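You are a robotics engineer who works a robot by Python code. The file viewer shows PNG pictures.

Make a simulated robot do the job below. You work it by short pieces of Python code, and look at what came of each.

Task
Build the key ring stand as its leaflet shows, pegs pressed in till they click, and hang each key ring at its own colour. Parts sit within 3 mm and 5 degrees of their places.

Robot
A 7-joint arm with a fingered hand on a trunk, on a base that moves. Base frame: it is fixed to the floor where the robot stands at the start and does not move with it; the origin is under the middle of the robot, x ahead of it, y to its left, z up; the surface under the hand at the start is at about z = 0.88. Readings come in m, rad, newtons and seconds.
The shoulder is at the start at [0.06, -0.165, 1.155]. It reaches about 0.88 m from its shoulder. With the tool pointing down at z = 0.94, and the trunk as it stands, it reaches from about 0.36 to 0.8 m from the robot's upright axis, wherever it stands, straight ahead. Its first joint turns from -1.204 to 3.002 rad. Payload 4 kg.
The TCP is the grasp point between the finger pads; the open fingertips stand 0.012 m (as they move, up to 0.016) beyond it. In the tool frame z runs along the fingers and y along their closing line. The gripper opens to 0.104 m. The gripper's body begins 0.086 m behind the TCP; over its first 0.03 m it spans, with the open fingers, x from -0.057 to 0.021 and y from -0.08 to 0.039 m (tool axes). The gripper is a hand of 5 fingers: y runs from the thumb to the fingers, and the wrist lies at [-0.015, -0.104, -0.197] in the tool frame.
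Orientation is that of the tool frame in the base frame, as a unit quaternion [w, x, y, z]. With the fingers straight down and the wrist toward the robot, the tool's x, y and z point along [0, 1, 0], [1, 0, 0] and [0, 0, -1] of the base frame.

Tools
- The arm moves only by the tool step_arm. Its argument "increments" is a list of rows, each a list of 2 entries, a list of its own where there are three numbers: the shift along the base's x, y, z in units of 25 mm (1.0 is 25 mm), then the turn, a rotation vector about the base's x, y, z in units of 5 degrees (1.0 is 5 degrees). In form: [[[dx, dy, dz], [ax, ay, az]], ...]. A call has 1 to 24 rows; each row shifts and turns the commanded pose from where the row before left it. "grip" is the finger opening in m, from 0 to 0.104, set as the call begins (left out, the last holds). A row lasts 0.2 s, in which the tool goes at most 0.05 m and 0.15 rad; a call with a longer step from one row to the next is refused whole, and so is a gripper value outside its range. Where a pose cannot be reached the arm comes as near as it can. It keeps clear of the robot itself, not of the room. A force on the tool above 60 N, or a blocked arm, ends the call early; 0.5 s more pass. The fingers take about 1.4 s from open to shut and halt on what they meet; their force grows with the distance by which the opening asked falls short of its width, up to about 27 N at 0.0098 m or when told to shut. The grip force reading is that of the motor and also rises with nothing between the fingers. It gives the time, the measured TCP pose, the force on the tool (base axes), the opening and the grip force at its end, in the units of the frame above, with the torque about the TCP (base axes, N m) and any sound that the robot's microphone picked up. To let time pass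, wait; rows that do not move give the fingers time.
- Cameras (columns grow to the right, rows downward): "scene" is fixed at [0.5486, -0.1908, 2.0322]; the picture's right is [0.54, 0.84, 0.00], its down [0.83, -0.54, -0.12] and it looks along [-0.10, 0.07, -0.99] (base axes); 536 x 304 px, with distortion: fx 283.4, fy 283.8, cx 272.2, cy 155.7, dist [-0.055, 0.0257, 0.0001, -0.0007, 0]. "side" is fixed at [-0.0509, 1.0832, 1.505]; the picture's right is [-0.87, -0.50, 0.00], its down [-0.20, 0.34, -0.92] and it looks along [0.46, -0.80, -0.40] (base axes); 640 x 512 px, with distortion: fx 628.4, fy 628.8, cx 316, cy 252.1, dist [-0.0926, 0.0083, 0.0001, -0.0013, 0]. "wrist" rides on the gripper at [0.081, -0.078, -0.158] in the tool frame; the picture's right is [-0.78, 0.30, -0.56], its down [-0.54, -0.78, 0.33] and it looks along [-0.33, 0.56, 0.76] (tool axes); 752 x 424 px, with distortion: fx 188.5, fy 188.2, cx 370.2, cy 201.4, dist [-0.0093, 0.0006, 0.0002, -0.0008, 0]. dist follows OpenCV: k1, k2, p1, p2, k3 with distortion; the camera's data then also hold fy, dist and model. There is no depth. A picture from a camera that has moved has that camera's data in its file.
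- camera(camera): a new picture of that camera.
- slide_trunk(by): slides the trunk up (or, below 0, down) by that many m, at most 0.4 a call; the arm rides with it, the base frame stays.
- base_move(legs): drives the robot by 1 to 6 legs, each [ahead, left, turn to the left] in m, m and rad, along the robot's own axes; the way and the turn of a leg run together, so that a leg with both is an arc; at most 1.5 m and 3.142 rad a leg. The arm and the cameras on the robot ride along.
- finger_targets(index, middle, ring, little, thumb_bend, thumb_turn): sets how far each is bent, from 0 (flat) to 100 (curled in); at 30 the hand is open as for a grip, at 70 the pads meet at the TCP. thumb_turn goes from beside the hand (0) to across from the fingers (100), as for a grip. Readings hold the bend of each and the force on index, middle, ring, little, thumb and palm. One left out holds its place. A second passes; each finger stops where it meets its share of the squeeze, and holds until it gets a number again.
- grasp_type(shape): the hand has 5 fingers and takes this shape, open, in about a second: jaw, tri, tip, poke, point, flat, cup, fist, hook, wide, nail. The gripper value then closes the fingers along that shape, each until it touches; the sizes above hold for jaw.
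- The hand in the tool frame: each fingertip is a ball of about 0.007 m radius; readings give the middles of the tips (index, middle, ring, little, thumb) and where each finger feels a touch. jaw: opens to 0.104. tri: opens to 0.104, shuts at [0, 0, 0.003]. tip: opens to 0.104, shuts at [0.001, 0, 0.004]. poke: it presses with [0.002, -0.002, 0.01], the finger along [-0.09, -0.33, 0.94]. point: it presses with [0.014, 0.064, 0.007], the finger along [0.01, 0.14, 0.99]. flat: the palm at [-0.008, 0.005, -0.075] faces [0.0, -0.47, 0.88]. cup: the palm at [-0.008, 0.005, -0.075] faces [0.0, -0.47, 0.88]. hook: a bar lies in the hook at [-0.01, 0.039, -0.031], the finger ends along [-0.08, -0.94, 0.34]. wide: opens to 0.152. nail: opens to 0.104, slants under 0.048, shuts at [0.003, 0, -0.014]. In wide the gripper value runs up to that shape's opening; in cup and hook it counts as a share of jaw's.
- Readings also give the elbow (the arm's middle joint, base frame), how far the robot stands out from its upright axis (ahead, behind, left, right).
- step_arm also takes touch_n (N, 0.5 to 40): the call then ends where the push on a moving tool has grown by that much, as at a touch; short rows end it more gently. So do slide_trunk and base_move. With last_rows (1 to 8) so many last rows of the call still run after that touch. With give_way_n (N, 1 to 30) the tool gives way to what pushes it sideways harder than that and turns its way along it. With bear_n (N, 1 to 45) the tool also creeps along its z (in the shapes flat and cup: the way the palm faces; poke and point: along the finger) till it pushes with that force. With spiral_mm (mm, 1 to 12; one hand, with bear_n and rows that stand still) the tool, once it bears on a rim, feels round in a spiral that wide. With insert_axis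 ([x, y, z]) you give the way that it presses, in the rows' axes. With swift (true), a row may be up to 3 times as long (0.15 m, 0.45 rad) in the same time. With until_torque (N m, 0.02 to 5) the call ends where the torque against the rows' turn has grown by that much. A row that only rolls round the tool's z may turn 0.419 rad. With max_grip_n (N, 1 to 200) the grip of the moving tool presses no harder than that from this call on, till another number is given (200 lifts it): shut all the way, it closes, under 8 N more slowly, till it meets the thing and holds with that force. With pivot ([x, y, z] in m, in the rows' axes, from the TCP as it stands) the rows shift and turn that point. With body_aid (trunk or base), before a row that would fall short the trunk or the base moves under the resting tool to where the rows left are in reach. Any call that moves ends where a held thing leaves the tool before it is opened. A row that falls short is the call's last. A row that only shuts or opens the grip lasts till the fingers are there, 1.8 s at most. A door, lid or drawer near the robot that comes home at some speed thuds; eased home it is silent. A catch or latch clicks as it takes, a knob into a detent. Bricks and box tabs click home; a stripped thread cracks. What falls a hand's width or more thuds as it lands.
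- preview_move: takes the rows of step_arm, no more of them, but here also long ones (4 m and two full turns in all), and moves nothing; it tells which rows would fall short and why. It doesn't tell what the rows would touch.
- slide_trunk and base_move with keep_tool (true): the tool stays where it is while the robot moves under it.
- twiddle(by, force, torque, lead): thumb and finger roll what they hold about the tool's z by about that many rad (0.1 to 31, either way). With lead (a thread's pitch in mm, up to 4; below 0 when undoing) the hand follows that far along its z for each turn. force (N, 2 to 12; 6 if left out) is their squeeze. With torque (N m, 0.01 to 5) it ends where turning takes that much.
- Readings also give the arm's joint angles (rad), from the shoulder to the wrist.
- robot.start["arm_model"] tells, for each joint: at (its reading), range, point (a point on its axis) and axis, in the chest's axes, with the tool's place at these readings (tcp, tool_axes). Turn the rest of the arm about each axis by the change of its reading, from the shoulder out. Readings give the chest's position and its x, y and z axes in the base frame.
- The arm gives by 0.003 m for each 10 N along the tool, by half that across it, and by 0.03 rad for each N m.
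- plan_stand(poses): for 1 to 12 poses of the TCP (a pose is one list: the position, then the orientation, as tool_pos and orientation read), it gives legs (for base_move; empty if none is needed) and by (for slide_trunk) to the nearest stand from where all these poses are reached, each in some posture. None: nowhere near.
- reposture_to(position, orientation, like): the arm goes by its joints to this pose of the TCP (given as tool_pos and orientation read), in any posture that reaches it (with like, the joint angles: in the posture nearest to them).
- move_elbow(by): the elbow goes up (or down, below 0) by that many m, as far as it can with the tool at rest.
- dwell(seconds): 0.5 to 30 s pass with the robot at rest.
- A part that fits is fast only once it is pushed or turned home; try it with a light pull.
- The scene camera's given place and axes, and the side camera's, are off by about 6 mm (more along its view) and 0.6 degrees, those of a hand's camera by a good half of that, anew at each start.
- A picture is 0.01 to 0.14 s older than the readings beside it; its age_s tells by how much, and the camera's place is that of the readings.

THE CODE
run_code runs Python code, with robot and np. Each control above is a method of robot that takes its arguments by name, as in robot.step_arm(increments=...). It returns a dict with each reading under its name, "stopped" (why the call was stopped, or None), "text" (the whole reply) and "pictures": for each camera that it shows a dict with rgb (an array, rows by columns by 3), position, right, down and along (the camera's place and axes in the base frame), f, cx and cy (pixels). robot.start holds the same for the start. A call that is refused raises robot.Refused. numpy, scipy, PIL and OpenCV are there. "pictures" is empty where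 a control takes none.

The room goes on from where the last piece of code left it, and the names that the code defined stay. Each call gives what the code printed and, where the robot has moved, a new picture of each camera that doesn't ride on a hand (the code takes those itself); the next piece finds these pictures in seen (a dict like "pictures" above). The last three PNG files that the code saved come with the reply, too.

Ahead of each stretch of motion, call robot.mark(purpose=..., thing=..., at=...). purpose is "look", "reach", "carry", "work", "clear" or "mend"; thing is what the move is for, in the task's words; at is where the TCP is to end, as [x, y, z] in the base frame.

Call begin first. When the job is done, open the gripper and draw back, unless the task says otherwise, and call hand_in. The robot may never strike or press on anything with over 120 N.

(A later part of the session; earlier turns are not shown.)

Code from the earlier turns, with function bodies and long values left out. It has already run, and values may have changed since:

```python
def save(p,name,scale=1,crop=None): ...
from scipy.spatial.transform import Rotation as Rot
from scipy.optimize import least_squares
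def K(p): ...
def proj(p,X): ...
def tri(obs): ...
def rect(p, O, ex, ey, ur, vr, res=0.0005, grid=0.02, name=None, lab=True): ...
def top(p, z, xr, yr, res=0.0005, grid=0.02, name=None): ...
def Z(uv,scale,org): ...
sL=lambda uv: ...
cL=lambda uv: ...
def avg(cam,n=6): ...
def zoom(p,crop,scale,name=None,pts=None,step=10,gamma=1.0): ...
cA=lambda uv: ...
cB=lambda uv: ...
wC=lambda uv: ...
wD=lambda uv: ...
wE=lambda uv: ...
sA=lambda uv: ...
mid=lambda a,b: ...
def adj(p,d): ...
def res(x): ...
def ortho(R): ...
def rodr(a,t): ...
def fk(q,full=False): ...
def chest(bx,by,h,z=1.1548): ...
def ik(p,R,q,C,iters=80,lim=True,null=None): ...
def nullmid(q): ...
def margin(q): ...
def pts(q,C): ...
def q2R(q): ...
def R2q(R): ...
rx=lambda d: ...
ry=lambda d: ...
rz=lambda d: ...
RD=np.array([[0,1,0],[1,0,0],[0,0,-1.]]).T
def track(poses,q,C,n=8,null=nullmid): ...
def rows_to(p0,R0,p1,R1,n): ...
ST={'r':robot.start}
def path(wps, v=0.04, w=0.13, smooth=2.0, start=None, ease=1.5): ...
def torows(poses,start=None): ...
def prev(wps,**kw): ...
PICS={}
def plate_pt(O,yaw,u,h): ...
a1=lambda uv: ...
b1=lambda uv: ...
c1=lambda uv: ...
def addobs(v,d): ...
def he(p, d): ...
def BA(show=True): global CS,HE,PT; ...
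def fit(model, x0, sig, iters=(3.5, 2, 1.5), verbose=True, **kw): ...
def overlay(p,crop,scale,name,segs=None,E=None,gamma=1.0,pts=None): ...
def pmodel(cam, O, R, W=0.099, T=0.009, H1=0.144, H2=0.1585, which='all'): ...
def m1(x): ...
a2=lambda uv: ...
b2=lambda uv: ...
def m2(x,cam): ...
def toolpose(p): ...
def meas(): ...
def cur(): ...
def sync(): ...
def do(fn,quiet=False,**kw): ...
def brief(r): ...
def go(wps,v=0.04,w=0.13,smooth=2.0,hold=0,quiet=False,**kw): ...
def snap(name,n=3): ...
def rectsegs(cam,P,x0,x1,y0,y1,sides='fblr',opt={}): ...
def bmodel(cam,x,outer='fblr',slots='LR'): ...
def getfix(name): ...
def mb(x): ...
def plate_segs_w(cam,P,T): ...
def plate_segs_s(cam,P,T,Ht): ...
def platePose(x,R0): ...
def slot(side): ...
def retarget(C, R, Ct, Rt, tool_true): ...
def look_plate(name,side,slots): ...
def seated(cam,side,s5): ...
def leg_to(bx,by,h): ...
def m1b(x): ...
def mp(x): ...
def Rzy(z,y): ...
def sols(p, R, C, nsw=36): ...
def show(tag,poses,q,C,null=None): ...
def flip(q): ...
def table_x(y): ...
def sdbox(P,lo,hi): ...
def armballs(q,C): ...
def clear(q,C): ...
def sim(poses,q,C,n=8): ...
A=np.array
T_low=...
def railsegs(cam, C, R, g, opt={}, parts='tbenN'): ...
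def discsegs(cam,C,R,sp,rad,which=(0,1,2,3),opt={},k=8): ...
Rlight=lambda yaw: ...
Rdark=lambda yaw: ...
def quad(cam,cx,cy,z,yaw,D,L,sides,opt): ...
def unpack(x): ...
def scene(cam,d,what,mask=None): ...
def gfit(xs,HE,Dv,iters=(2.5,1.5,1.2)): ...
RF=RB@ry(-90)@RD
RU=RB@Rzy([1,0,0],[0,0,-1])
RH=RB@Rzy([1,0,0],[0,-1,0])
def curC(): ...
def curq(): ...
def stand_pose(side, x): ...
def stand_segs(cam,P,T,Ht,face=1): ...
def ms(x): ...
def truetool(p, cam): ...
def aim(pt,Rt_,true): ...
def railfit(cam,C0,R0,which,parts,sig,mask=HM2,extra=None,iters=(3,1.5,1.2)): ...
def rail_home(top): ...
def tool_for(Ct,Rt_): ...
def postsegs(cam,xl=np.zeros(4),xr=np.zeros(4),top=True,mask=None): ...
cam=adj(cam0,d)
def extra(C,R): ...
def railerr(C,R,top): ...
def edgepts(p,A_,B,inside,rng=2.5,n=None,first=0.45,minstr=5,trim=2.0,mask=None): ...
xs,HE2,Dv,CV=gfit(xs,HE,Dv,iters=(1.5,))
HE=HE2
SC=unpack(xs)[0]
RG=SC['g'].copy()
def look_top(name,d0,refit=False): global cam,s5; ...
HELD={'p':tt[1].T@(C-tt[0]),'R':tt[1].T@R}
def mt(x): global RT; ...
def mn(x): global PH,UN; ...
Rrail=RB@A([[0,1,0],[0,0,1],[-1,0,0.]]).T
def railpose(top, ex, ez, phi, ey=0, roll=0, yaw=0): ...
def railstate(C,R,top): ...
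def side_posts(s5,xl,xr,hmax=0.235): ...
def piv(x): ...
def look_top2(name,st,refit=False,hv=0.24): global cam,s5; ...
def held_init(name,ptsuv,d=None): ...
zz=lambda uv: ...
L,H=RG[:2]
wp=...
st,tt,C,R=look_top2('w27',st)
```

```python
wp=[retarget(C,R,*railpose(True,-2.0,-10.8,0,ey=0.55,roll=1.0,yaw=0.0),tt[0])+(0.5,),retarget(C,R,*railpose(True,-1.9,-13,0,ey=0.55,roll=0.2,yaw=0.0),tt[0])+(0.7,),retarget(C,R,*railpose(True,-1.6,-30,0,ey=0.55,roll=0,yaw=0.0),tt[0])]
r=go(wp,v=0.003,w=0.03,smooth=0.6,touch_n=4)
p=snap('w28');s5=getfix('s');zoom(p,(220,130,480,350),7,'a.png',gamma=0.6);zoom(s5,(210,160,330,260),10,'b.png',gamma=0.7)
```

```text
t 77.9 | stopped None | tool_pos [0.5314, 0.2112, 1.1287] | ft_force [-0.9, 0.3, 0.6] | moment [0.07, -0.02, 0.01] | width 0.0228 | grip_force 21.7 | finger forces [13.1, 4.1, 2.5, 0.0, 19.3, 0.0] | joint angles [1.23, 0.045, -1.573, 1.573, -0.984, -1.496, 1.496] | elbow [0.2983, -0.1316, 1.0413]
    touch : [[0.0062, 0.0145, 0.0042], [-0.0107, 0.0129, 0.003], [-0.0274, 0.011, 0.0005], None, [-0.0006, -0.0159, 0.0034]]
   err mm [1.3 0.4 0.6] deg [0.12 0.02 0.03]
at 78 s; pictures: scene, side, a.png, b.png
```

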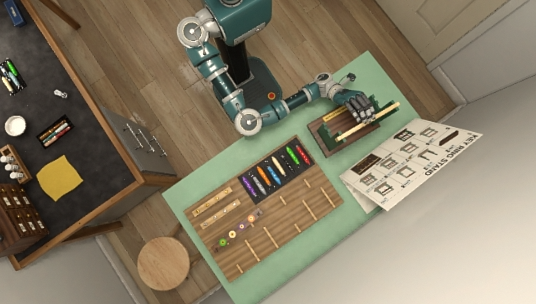

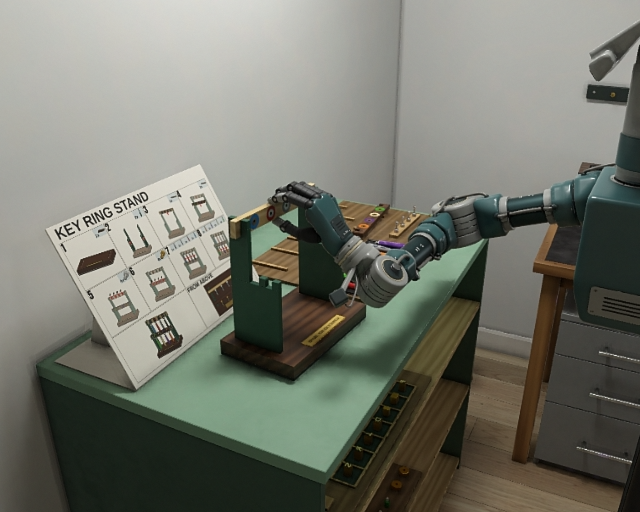

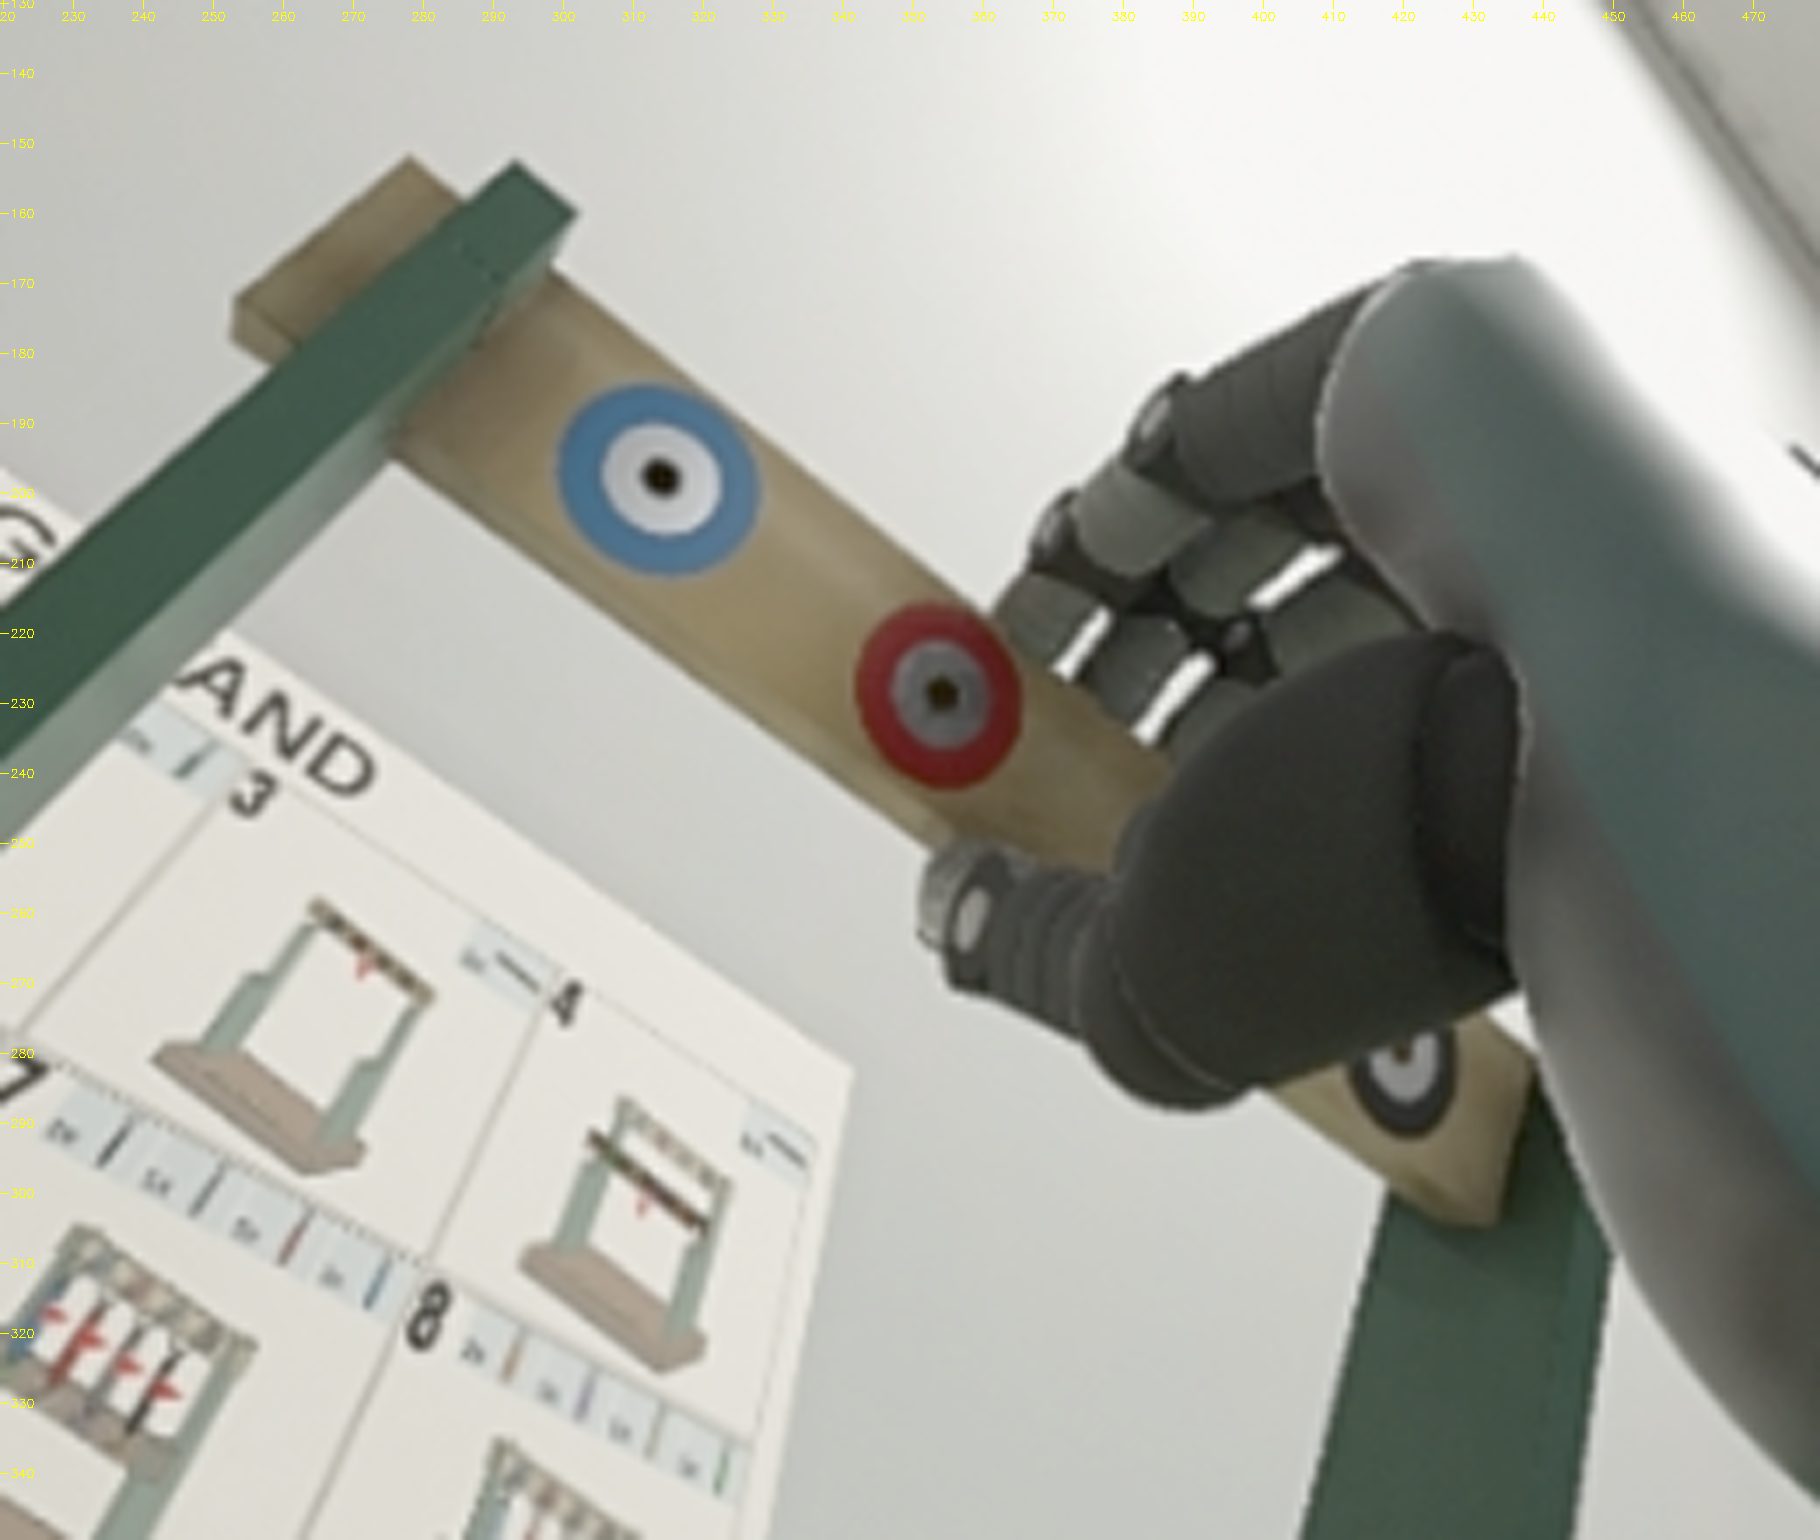

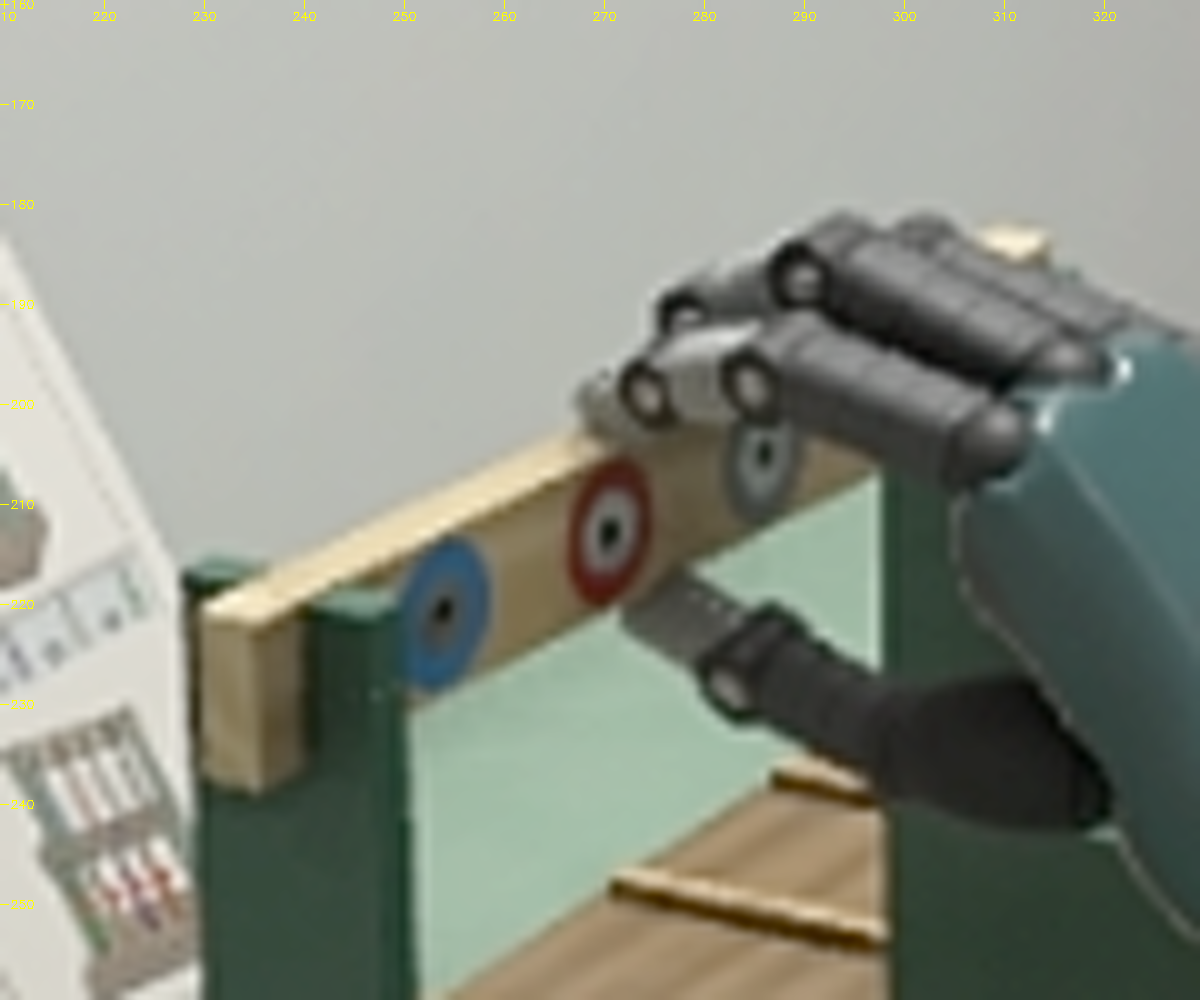

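```python
p_,R_=cur()
r=go([(p_+[0,0,-0.003],R_)],v=0.0015,smooth=0.1,touch_n=6)
robot.mark(purpose='clear',thing='light top rail',at=(p_+[-0.07,0,0]).tolist())
r=do('grasp_type',shape='tri');print(r['fingertips'],r['bend'])
p=snap('w29');s5=getfix('s');save(p,'a.png',2);zoom(s5,(210,160,350,280),10,'b.png',gamma=0.7)
```

```text
t 78.7 | stopped None | tool_pos [0.5306, 0.2113, 1.1293] | ft_force [0.6, 0.8, 4.7] | moment [0.03, -0.04, 0.02] | width 0.0227 | grip_force 21.2 | finger forces [14.0, 5.1, 3.5, 0.0, 18.0, 0.0] | joint angles [1.227, 0.044, -1.573, 1.569, -0.99, -1.497, 1.499] | elbow [0.3024, -0.1304, 1.0414]
    touch : [[0.0056, 0.0165, 0.0038], [-0.0101, 0.0144, 0.0037], [-0.0274, 0.0127, -0.0004], None, [-0.0017, -0.015, 0.0037]]
   err mm [0.4 0.3 1.6] deg [ 0.26 -0.07 -0.01]
t 79.6 | stopped None | tool_pos [0.532, 0.2111, 1.1254] | ft_force [-0.2, 0.2, -0.8] | moment [-0.01, -0.04, 0.0] | width 0.0947 | grip_force 0.1 | finger forces [0.0, 0.0, 0.1, 0.1, 0.0, 0.1] | joint angles [1.223, 0.045, -1.578, 1.567, -0.993, -1.497, 1.501] | elbow [0.2975, -0.1304, 1.039]
[[0.0078, 0.0502, 0.0051], [-0.0091, 0.0541, 0.0057], [-0.0257, -0.0074, -0.0512], [-0.0365, -0.0075, -0.0568], [-0.0001, -0.0575, 0.002]] [34.0, 34.0, 92.0, 93.0, 35.0, 98.0]
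at 82 s; pictures: scene, side, a.png, b.png
```

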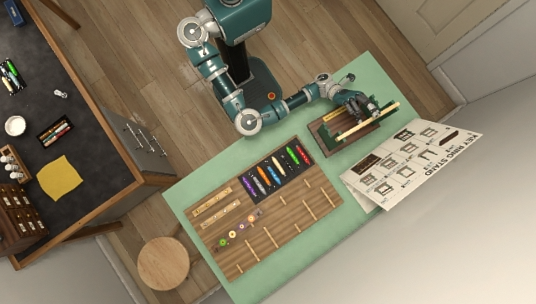

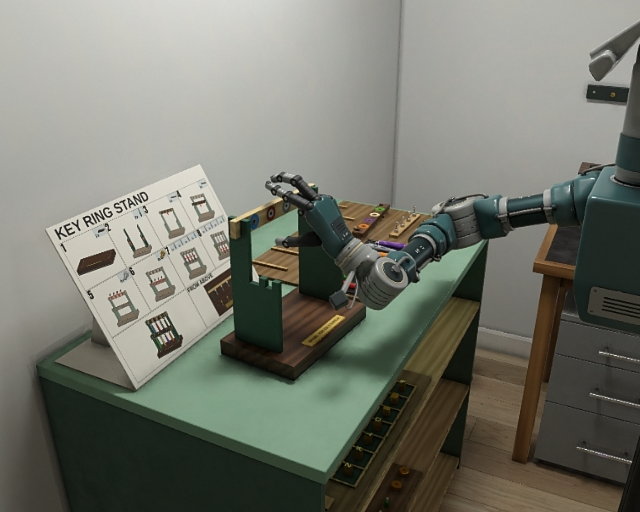

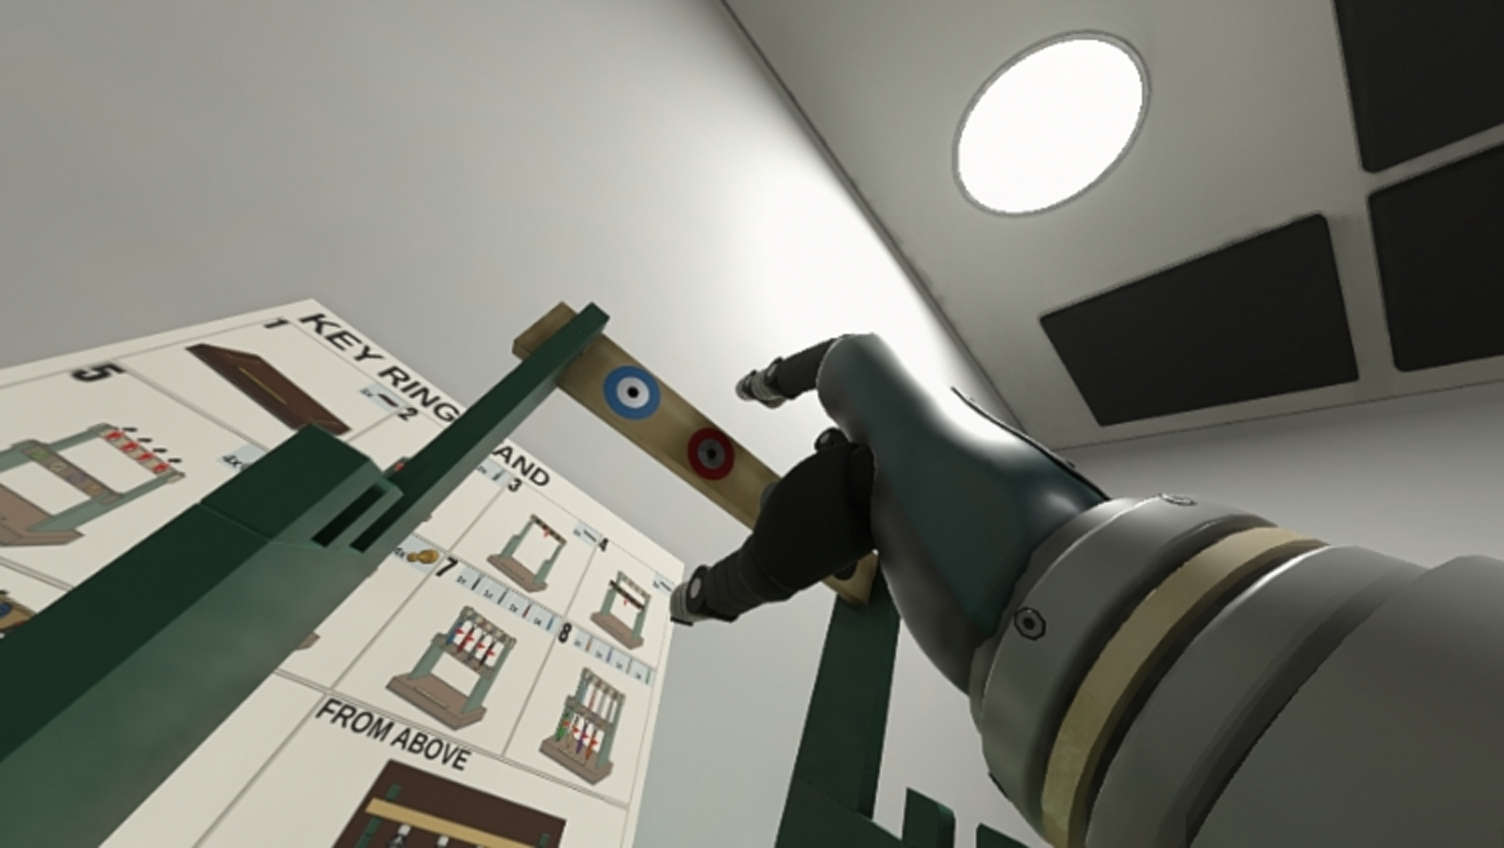

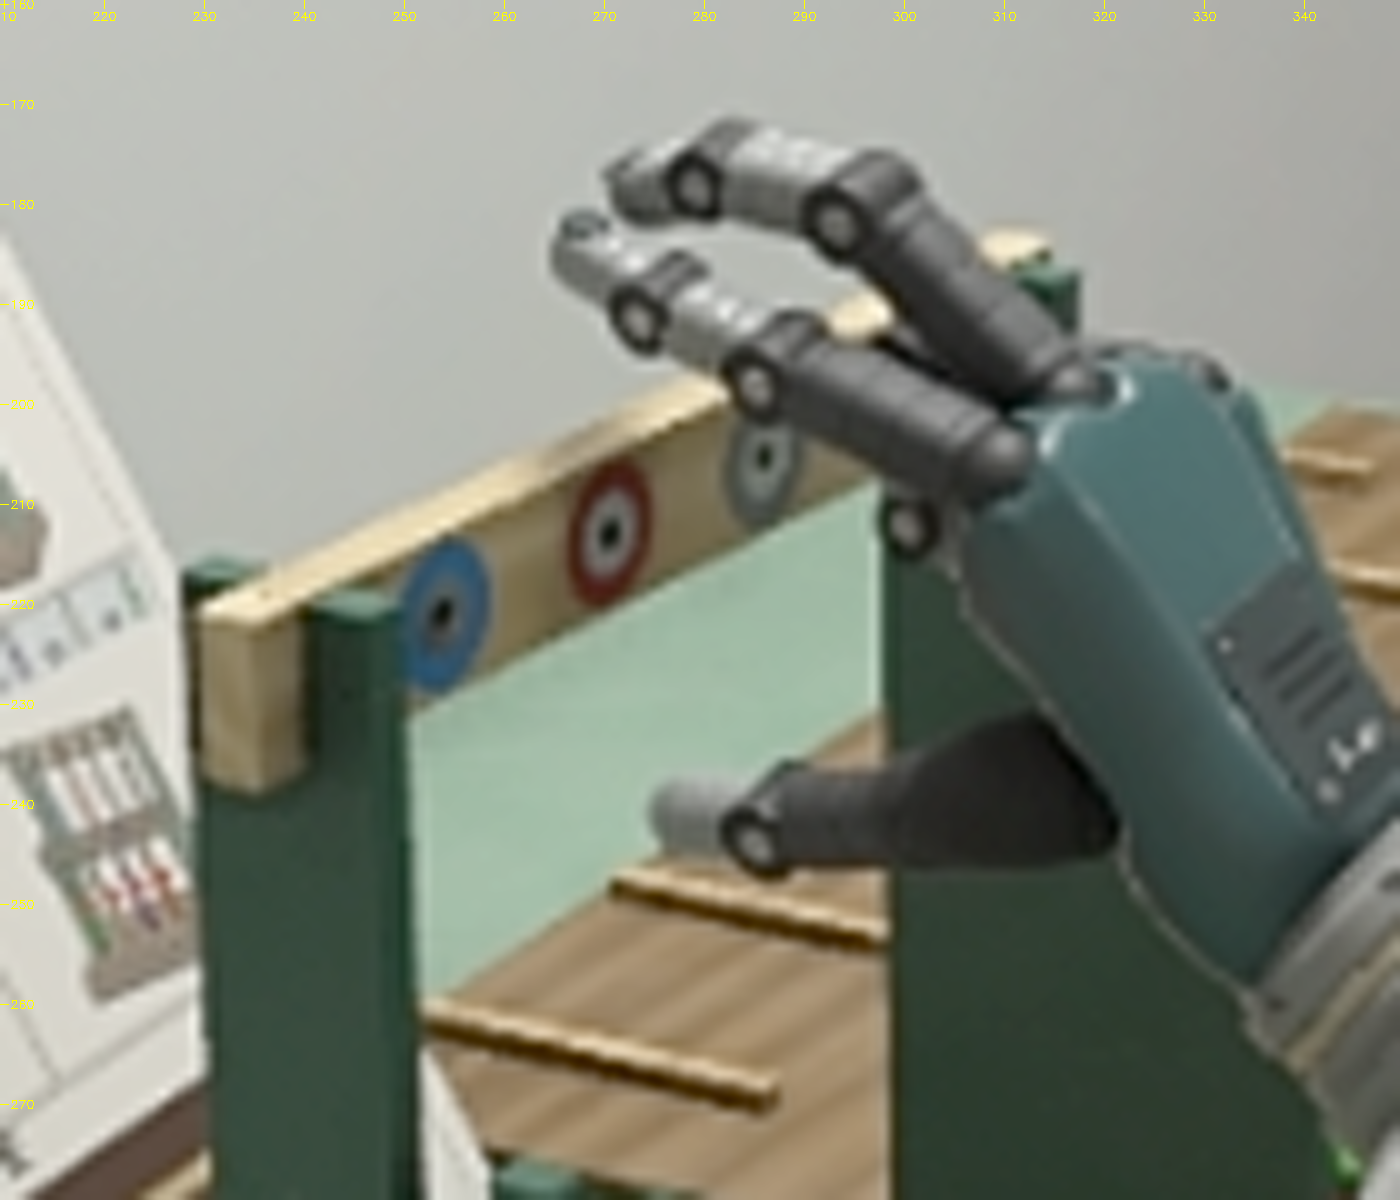

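```python
import inspect
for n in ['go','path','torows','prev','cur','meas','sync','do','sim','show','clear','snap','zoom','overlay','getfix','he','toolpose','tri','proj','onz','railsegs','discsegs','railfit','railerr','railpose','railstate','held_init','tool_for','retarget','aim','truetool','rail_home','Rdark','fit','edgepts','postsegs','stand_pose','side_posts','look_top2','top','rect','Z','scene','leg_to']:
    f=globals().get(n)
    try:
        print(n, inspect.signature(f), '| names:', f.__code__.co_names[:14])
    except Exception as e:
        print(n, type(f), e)
print(cur()); print(meas())
print(Rrail); print(rail_home(True), rail_home(False)); print(HELD)
print(SC)
```

```text
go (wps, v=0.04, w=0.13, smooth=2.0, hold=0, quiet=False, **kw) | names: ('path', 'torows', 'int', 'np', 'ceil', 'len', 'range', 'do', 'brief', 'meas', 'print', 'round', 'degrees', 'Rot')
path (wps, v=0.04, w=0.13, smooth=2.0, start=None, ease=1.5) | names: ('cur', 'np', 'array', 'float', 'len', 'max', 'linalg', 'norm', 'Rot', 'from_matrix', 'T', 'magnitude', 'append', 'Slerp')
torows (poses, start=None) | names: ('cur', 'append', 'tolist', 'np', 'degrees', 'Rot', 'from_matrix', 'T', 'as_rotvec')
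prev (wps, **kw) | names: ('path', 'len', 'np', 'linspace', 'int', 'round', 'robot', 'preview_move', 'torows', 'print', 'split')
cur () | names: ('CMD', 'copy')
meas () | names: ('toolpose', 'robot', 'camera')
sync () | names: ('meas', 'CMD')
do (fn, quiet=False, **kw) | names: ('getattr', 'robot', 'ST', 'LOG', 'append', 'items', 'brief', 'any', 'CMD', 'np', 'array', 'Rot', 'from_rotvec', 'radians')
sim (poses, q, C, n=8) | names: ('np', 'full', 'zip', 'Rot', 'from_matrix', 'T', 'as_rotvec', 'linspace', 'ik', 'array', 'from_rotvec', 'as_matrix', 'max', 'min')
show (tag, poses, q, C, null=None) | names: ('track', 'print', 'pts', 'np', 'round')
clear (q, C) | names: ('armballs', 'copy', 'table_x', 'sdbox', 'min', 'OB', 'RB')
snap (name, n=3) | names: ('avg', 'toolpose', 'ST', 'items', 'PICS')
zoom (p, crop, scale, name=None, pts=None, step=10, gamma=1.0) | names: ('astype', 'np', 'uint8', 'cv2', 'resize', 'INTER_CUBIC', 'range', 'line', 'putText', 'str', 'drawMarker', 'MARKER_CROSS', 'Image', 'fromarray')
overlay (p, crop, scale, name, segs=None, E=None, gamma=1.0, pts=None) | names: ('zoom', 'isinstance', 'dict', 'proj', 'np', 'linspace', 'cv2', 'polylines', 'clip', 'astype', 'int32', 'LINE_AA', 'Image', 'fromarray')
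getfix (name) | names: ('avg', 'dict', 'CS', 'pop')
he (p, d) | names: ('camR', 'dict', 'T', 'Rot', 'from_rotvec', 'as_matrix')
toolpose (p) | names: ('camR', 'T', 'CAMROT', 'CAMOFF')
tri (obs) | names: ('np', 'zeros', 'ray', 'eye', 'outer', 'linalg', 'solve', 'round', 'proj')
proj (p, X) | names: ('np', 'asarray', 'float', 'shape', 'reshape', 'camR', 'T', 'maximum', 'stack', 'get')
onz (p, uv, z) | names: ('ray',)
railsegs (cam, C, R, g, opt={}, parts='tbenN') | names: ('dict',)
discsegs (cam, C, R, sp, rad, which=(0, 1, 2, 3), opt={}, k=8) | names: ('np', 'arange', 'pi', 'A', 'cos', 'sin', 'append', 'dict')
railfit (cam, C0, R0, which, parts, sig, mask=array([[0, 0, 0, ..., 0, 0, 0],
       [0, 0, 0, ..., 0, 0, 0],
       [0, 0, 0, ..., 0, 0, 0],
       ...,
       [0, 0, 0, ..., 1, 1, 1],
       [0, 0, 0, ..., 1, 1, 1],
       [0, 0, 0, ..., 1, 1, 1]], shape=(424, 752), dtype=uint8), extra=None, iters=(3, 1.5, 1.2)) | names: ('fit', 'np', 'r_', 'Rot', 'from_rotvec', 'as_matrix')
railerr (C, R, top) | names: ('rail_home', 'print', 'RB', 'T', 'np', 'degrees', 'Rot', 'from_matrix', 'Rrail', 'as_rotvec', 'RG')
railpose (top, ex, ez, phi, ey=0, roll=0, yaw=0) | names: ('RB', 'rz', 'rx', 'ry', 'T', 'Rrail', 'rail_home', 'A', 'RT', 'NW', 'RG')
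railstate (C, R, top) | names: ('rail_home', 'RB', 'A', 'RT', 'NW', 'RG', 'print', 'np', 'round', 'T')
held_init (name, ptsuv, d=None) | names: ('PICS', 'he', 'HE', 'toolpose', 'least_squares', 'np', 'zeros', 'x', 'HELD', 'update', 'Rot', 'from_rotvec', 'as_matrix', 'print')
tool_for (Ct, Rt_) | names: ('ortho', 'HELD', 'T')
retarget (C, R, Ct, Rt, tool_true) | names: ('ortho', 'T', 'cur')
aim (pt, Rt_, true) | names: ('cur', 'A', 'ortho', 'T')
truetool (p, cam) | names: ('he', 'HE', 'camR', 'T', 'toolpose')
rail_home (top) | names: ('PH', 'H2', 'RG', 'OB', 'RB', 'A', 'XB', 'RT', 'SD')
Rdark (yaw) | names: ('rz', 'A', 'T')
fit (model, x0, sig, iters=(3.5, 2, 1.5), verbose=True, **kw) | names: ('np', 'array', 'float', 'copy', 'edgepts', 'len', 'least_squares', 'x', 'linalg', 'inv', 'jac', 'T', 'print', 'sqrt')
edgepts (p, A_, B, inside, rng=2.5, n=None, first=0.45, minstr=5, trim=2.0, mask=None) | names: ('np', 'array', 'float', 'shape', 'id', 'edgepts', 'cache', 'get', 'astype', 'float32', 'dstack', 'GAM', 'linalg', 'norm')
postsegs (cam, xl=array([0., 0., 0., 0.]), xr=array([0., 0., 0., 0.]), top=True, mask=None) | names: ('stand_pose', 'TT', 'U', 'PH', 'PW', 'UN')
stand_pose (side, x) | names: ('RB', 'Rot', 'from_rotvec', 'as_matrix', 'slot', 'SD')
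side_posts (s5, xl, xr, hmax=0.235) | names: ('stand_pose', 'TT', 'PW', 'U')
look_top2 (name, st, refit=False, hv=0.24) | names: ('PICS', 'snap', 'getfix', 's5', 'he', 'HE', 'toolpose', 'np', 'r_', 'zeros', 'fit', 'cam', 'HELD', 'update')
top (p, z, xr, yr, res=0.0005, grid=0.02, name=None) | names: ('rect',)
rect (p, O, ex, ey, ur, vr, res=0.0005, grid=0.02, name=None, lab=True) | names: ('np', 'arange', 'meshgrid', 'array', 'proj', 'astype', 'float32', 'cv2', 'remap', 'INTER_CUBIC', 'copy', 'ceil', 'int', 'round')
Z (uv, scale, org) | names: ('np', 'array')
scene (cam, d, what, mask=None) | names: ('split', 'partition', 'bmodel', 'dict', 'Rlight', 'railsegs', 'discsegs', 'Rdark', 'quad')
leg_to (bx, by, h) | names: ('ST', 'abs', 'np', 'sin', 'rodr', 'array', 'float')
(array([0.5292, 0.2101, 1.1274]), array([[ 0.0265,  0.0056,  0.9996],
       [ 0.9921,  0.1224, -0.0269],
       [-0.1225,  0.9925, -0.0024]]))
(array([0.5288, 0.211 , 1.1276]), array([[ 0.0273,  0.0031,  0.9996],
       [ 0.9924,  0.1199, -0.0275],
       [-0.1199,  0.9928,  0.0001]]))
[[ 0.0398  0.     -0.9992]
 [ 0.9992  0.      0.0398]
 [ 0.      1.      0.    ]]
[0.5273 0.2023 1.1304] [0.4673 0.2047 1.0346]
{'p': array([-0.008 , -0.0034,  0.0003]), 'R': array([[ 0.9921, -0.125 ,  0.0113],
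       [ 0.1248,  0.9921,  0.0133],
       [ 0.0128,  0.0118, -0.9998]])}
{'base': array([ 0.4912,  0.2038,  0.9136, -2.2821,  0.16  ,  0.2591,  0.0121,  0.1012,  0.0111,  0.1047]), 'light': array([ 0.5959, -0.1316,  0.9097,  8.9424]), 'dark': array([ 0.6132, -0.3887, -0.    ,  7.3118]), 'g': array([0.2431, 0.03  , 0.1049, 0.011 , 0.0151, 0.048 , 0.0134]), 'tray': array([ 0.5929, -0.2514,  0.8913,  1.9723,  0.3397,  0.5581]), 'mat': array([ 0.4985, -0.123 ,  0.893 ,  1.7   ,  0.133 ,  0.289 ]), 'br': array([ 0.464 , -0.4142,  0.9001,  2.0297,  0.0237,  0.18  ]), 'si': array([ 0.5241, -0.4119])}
at 84 s; pictures: none, as the robot has not moved
```

```python
s=getfix('s'); c=getfix('c'); w=snap('w30')
PICS['s30']=s; PICS['c30']=c
zoom(s,(0,0,640,512),2,'a.png',step=50)
zoom(c,(100,20,436,304),3,'b.png',step=50)
zoom(PICS['w30'],(0,0,752,424),2,'c.png',step=50)
print(Rdark(7.31)); print(RU); print(RD); print(RF); print(RH)
print(T_low)
print([k for k in PICS]); print([k for k in CV])
print({k:v for k,v in ST['r'].items() if k not in('pictures','text')})
```

```text
[[ 0.1272 -0.9919  0.    ]
 [-0.9919 -0.1272  0.    ]
 [ 0.      0.      1.    ]]
[[-0.0398  0.      0.9992]
 [-0.9992  0.     -0.0398]
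 [ 0.     -1.      0.    ]]
[[ 0.  1.  0.]
 [ 1.  0.  0.]
 [ 0.  0. -1.]]
[[ 0.0398  0.      0.9992]
 [ 0.9992 -0.     -0.0398]
 [ 0.      1.     -0.    ]]
[[ 0.     -0.0398  0.9992]
 [ 0.     -0.9992 -0.0398]
 [ 1.      0.      0.    ]]
[(array([ 0.47, -0.02,  1.13]), array([[ 0.   ,  0.5  ,  0.866],
       [ 1.   ,  0.   ,  0.   ],
       [ 0.   ,  0.866, -0.5  ]])), (array([ 0.612, -0.377,  0.98 ]), array([[-0.1219,  0.9925,  0.    ],
       [ 0.9925,  0.1219,  0.    ],
       [ 0.    ,  0.    , -1.    ]])), (array([ 0.612, -0.377,  0.907]), array([[-0.1219,  0.9925,  0.    ],
       [ 0.9925,  0.1219,  0.    ],
       [ 0.    ,  0.    , -1.    ]])), (array([ 0.6 , -0.36,  1.02]), array([[-0.1219,  0.9925,  0.    ],
       [ 0.9925,  0.1219,  0.    ],
       [ 0.    ,  0.    , -1.    ]])), (array([ 0.48, -0.15,  1.09]), array([[-0.7071,  0.    ,  0.7071],
       [ 0.    ,  1.    ,  0.    ],
       [-0.7071,  0.    , -0.7071]])), (array([0.465, 0.   , 1.09 ]), array([[-0.043 ,  0.    ,  0.9991],
       [-0.9991,  0.    , -0.043 ],
       [ 0.    , -1.    ,  0.    ]])), (array([0.474, 0.2  , 1.085]), array([[-0.043 ,  0.    ,  0.9991],
       [-0.9991,  0.    , -0.043 ],
       [ 0.    , -1.    ,  0.    ]])), (array([0.474, 0.2  , 1.033]), array([[-0.043 ,  0.    ,  0.9991],
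       [-0.9991,  0.    , -0.043 ],
       [ 0.    , -1.    ,  0.    ]])), (array([0.41 , 0.2  , 1.033]), array([[-0.043 ,  0.    ,  0.9991],
       [-0.9991,  0.    , -0.043 ],
       [ 0.    , -1.    ,  0.    ]]))]
['w0', 'w1', 'w2', 'w3', 'w4', 'w5', 'w6', 'w7', 'w8', 'w9', 'w10', 'w11', 'w12', 'w13', 'w14', 'w15', 'w16', 'w17', 'w18', 'w19', 'w20', 'w21', 'w22', 'w23', 'w24', 'w25', 'w26', 'w27', 'w28', 'w29', 'w30', 's30', 'c30']
['w0', 'w1', 'w2', 'w3', 'w5', 'w6', 'w9', 'w10', 'w11', 'w12', 'w13', 'w16', 'w17', 's', 'c']
{'stopped': None, 't': 79.6, 'tool_pos': [0.532, 0.2111, 1.1254], 'orientation': [0.537, 0.476, 0.522, 0.46], 'ft_force': [-0.2, 0.2, -0.8], 'moment': [-0.01, -0.04, 0.0], 'width': 0.0947, 'grip_force': 0.1, 'shape': 'tri', 'bend': [34.0, 34.0, 92.0, 93.0, 35.0, 98.0], 'finger forces': [0.0, 0.0, 0.1, 0.1, 0.0, 0.1], 'fingertips': [[0.0078, 0.0502, 0.0051], [-0.0091, 0.0541, 0.0057], [-0.0257, -0.0074, -0.0512], [-0.0365, -0.0075, -0.0568], [-0.0001, -0.0575, 0.002]], 'joint angles': [1.223, 0.045, -1.578, 1.567, -0.993, -1.497, 1.501], 'elbow': [0.2975, -0.1304, 1.039], 'trunk travel left (down, up)': [-0.651, 0.259], 'robot x, y, heading': [-0.0837, 0.0286, -0.002], 'stands out': [0.629, 0.24, 0.24, 0.24], 'chest position': [-0.0798, 0.031, 1.1552], 'chest axes': [[1.0, 0.0, -0.0031], [0.0, 1.0, 0.0005], [0.0031, -0.0005, 1.0]]}
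at 90 s; pictures: a.png, b.png, c.png
```

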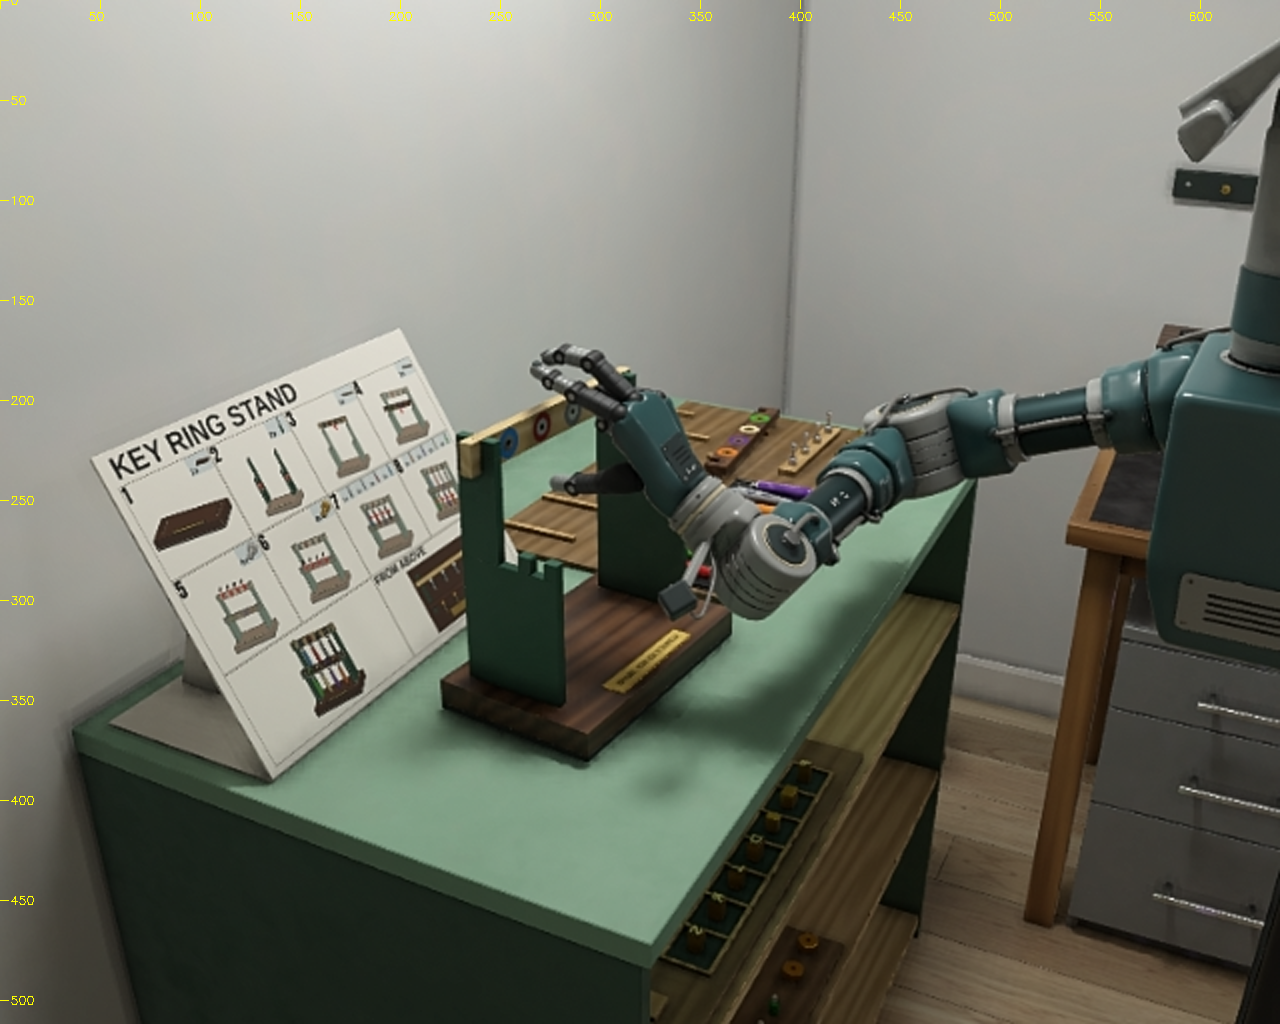

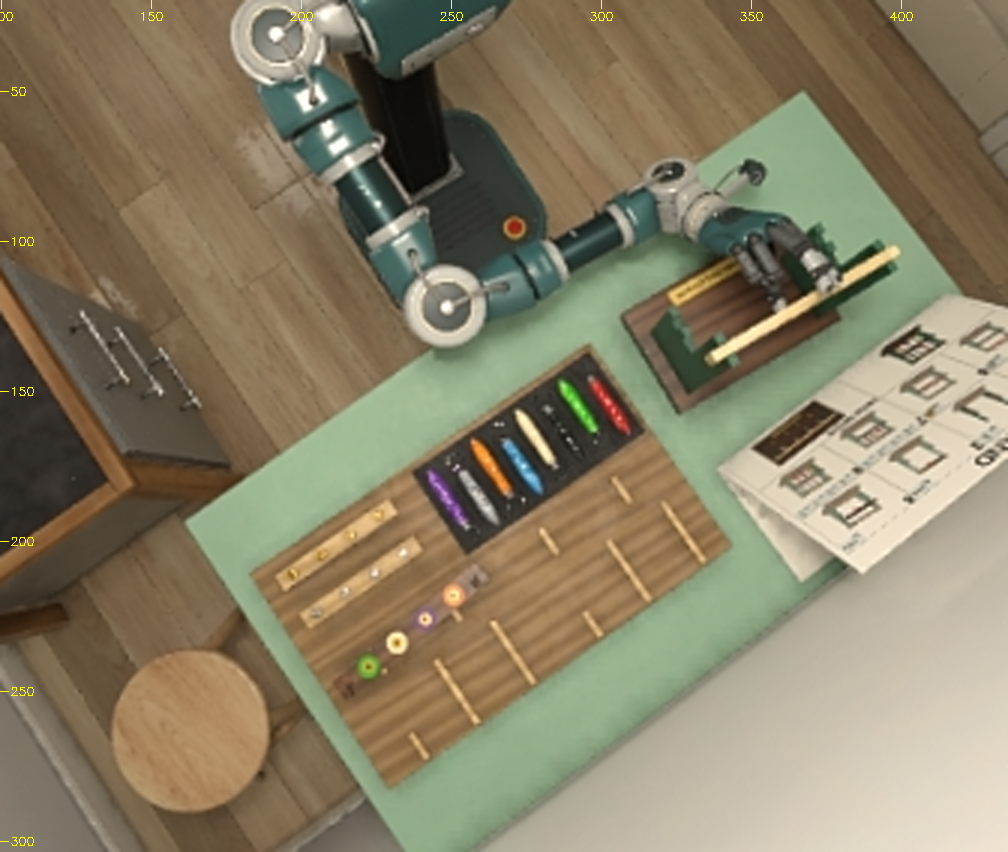

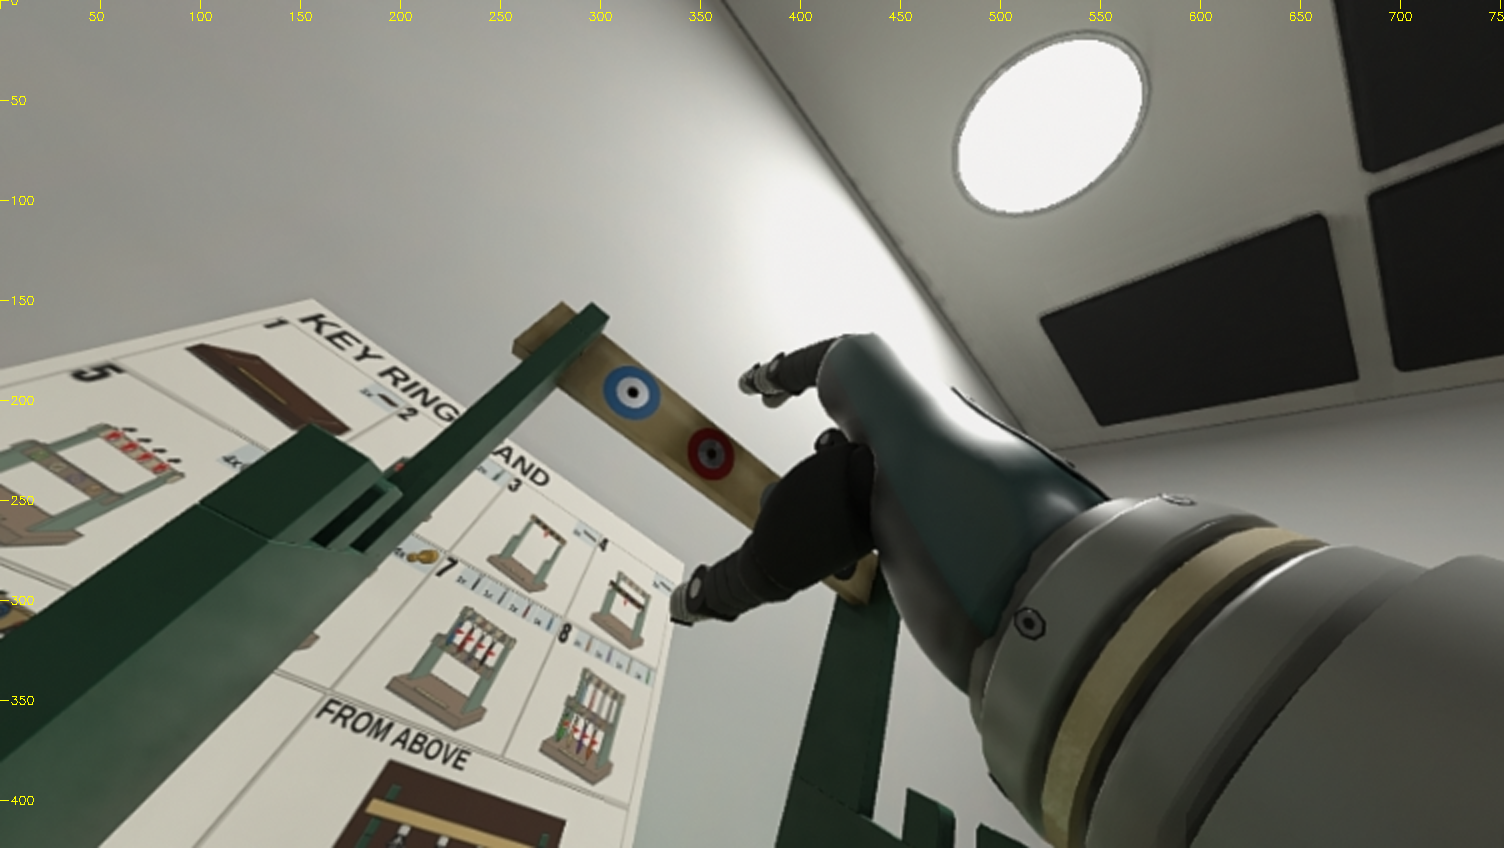

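```python
Rd=rz(7.31)@RD
p0,R0=cur()
W1=[(A([0.465,0.205,1.129]),R0),(A([0.455,0.05,1.13]),ry(-75)@RD),(A([0.52,-0.15,1.09]),rz(4)@ry(-40)@RD),(A([0.6132,-0.3887,0.965]),Rd)]
P=path(W1,v=0.045,w=0.13)
print(len(P))
q=curq();C=curC()
show('reach',W1,q,C)
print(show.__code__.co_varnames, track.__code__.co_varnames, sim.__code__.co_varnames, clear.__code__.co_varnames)
Rmid=Rzy([.7,0,-.7],[0,1,0])
W2=[(A([0.6132,-0.3887,0.907]),Rd),(A([0.605,-0.375,1.0]),Rd),(A([0.48,-0.16,1.09]),Rmid),(A([0.455,0.0,1.09]),RU),(A([0.473,0.204,1.08]),RU),(A([0.473,0.204,1.034]),RU)]
show('all',W1+W2,q,C)
print(sim([(p0,R0)]+W1,q,C))
```

```text
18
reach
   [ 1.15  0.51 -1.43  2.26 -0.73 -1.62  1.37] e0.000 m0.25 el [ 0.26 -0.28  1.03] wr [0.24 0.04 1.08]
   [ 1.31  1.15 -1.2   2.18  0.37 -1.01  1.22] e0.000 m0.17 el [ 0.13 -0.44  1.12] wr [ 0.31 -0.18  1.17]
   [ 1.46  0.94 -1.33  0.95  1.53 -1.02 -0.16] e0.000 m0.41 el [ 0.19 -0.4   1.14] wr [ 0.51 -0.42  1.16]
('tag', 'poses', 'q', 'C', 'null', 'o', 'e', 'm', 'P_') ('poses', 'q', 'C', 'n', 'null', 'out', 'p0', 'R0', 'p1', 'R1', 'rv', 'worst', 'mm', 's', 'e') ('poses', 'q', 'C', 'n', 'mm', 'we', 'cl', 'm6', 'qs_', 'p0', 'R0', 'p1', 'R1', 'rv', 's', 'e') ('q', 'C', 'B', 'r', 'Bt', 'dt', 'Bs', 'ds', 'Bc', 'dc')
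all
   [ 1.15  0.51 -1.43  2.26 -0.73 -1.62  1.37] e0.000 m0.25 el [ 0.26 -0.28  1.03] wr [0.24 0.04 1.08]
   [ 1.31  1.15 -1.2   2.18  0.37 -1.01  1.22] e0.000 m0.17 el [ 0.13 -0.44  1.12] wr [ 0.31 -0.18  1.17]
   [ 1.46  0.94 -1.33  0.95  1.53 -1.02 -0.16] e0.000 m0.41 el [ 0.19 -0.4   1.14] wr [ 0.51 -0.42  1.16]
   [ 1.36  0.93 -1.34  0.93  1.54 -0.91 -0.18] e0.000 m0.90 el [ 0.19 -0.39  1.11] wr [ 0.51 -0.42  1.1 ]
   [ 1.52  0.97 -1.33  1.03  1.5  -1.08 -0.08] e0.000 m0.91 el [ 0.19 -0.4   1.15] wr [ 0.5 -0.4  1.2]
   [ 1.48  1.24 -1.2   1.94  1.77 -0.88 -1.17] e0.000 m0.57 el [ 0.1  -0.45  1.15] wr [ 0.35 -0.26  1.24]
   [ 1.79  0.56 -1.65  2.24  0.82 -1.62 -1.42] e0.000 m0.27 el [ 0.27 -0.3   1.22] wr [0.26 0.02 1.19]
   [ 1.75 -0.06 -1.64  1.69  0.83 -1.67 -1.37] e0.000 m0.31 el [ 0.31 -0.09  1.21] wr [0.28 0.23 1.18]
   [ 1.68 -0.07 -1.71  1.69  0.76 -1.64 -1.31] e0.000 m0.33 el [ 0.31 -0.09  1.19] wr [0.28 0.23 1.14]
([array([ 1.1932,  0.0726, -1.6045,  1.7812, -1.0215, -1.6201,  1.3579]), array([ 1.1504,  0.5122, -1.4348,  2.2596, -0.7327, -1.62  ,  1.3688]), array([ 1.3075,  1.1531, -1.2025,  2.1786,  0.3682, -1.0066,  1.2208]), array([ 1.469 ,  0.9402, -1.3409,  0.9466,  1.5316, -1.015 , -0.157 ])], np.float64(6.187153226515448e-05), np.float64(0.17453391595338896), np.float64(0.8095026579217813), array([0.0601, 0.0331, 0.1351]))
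at 90 s; pictures: none, as the robot has not moved
```

```python
for p,R in P[:7]: print(np.round(p,3))
W1=[(A([0.46,0.208,1.129]),R0),(A([0.452,0.05,1.13]),ry(-75)@RD),(A([0.52,-0.15,1.09]),rz(4)@ry(-40)@RD),(A([0.6132,-0.3887,0.955]),Rd)]
P=path(W1,v=0.042,w=0.13)
for p,R in P[:7]: print(np.round(p,3))
ok=all(p[0]<0.478 for p,R in P if 0.03<p[1]<0.165)
print(ok,len(P))
if ok:
    robot.mark(purpose='reach',thing='dark lower rail',at=[0.613,-0.389,0.907])
    go(W1,v=0.042,w=0.13,grip=0.052)
    snap('w31')
    zoom(PICS['w31'],(0,0,752,424),2,'c.png',step=50)
```

```text
[0.518 0.209 1.128]
[0.488 0.203 1.128]
[0.466 0.177 1.129]
[0.46  0.135 1.129]
[0.458 0.09  1.13 ]
[0.46  0.046 1.127]
[0.47  0.003 1.121]
[0.519 0.21  1.128]
[0.491 0.208 1.128]
[0.465 0.191 1.129]
[0.457 0.156 1.129]
[0.455 0.115 1.13 ]
[0.454 0.075 1.129]
[0.459 0.035 1.126]
True 20
t 95.0 | stopped None | tool_pos [0.6161, -0.3908, 0.9539] | ft_force [0.6, -0.3, 0.3] | moment [0.04, -0.02, 0.01] | width 0.0507 | grip_force 0.0 | finger forces [0.0, 0.0, 0.1, 0.0, 0.1, 0.1] | joint angles [1.456, 0.948, -1.339, 0.976, 1.513, -1.0, -0.133] | elbow [0.1896, -0.4009, 1.1331]
   err mm [ 0.7 -1.9 -0. ] deg [-0.09 -0.1  -0.05]
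at 95 s; pictures: scene, side, c.png
```

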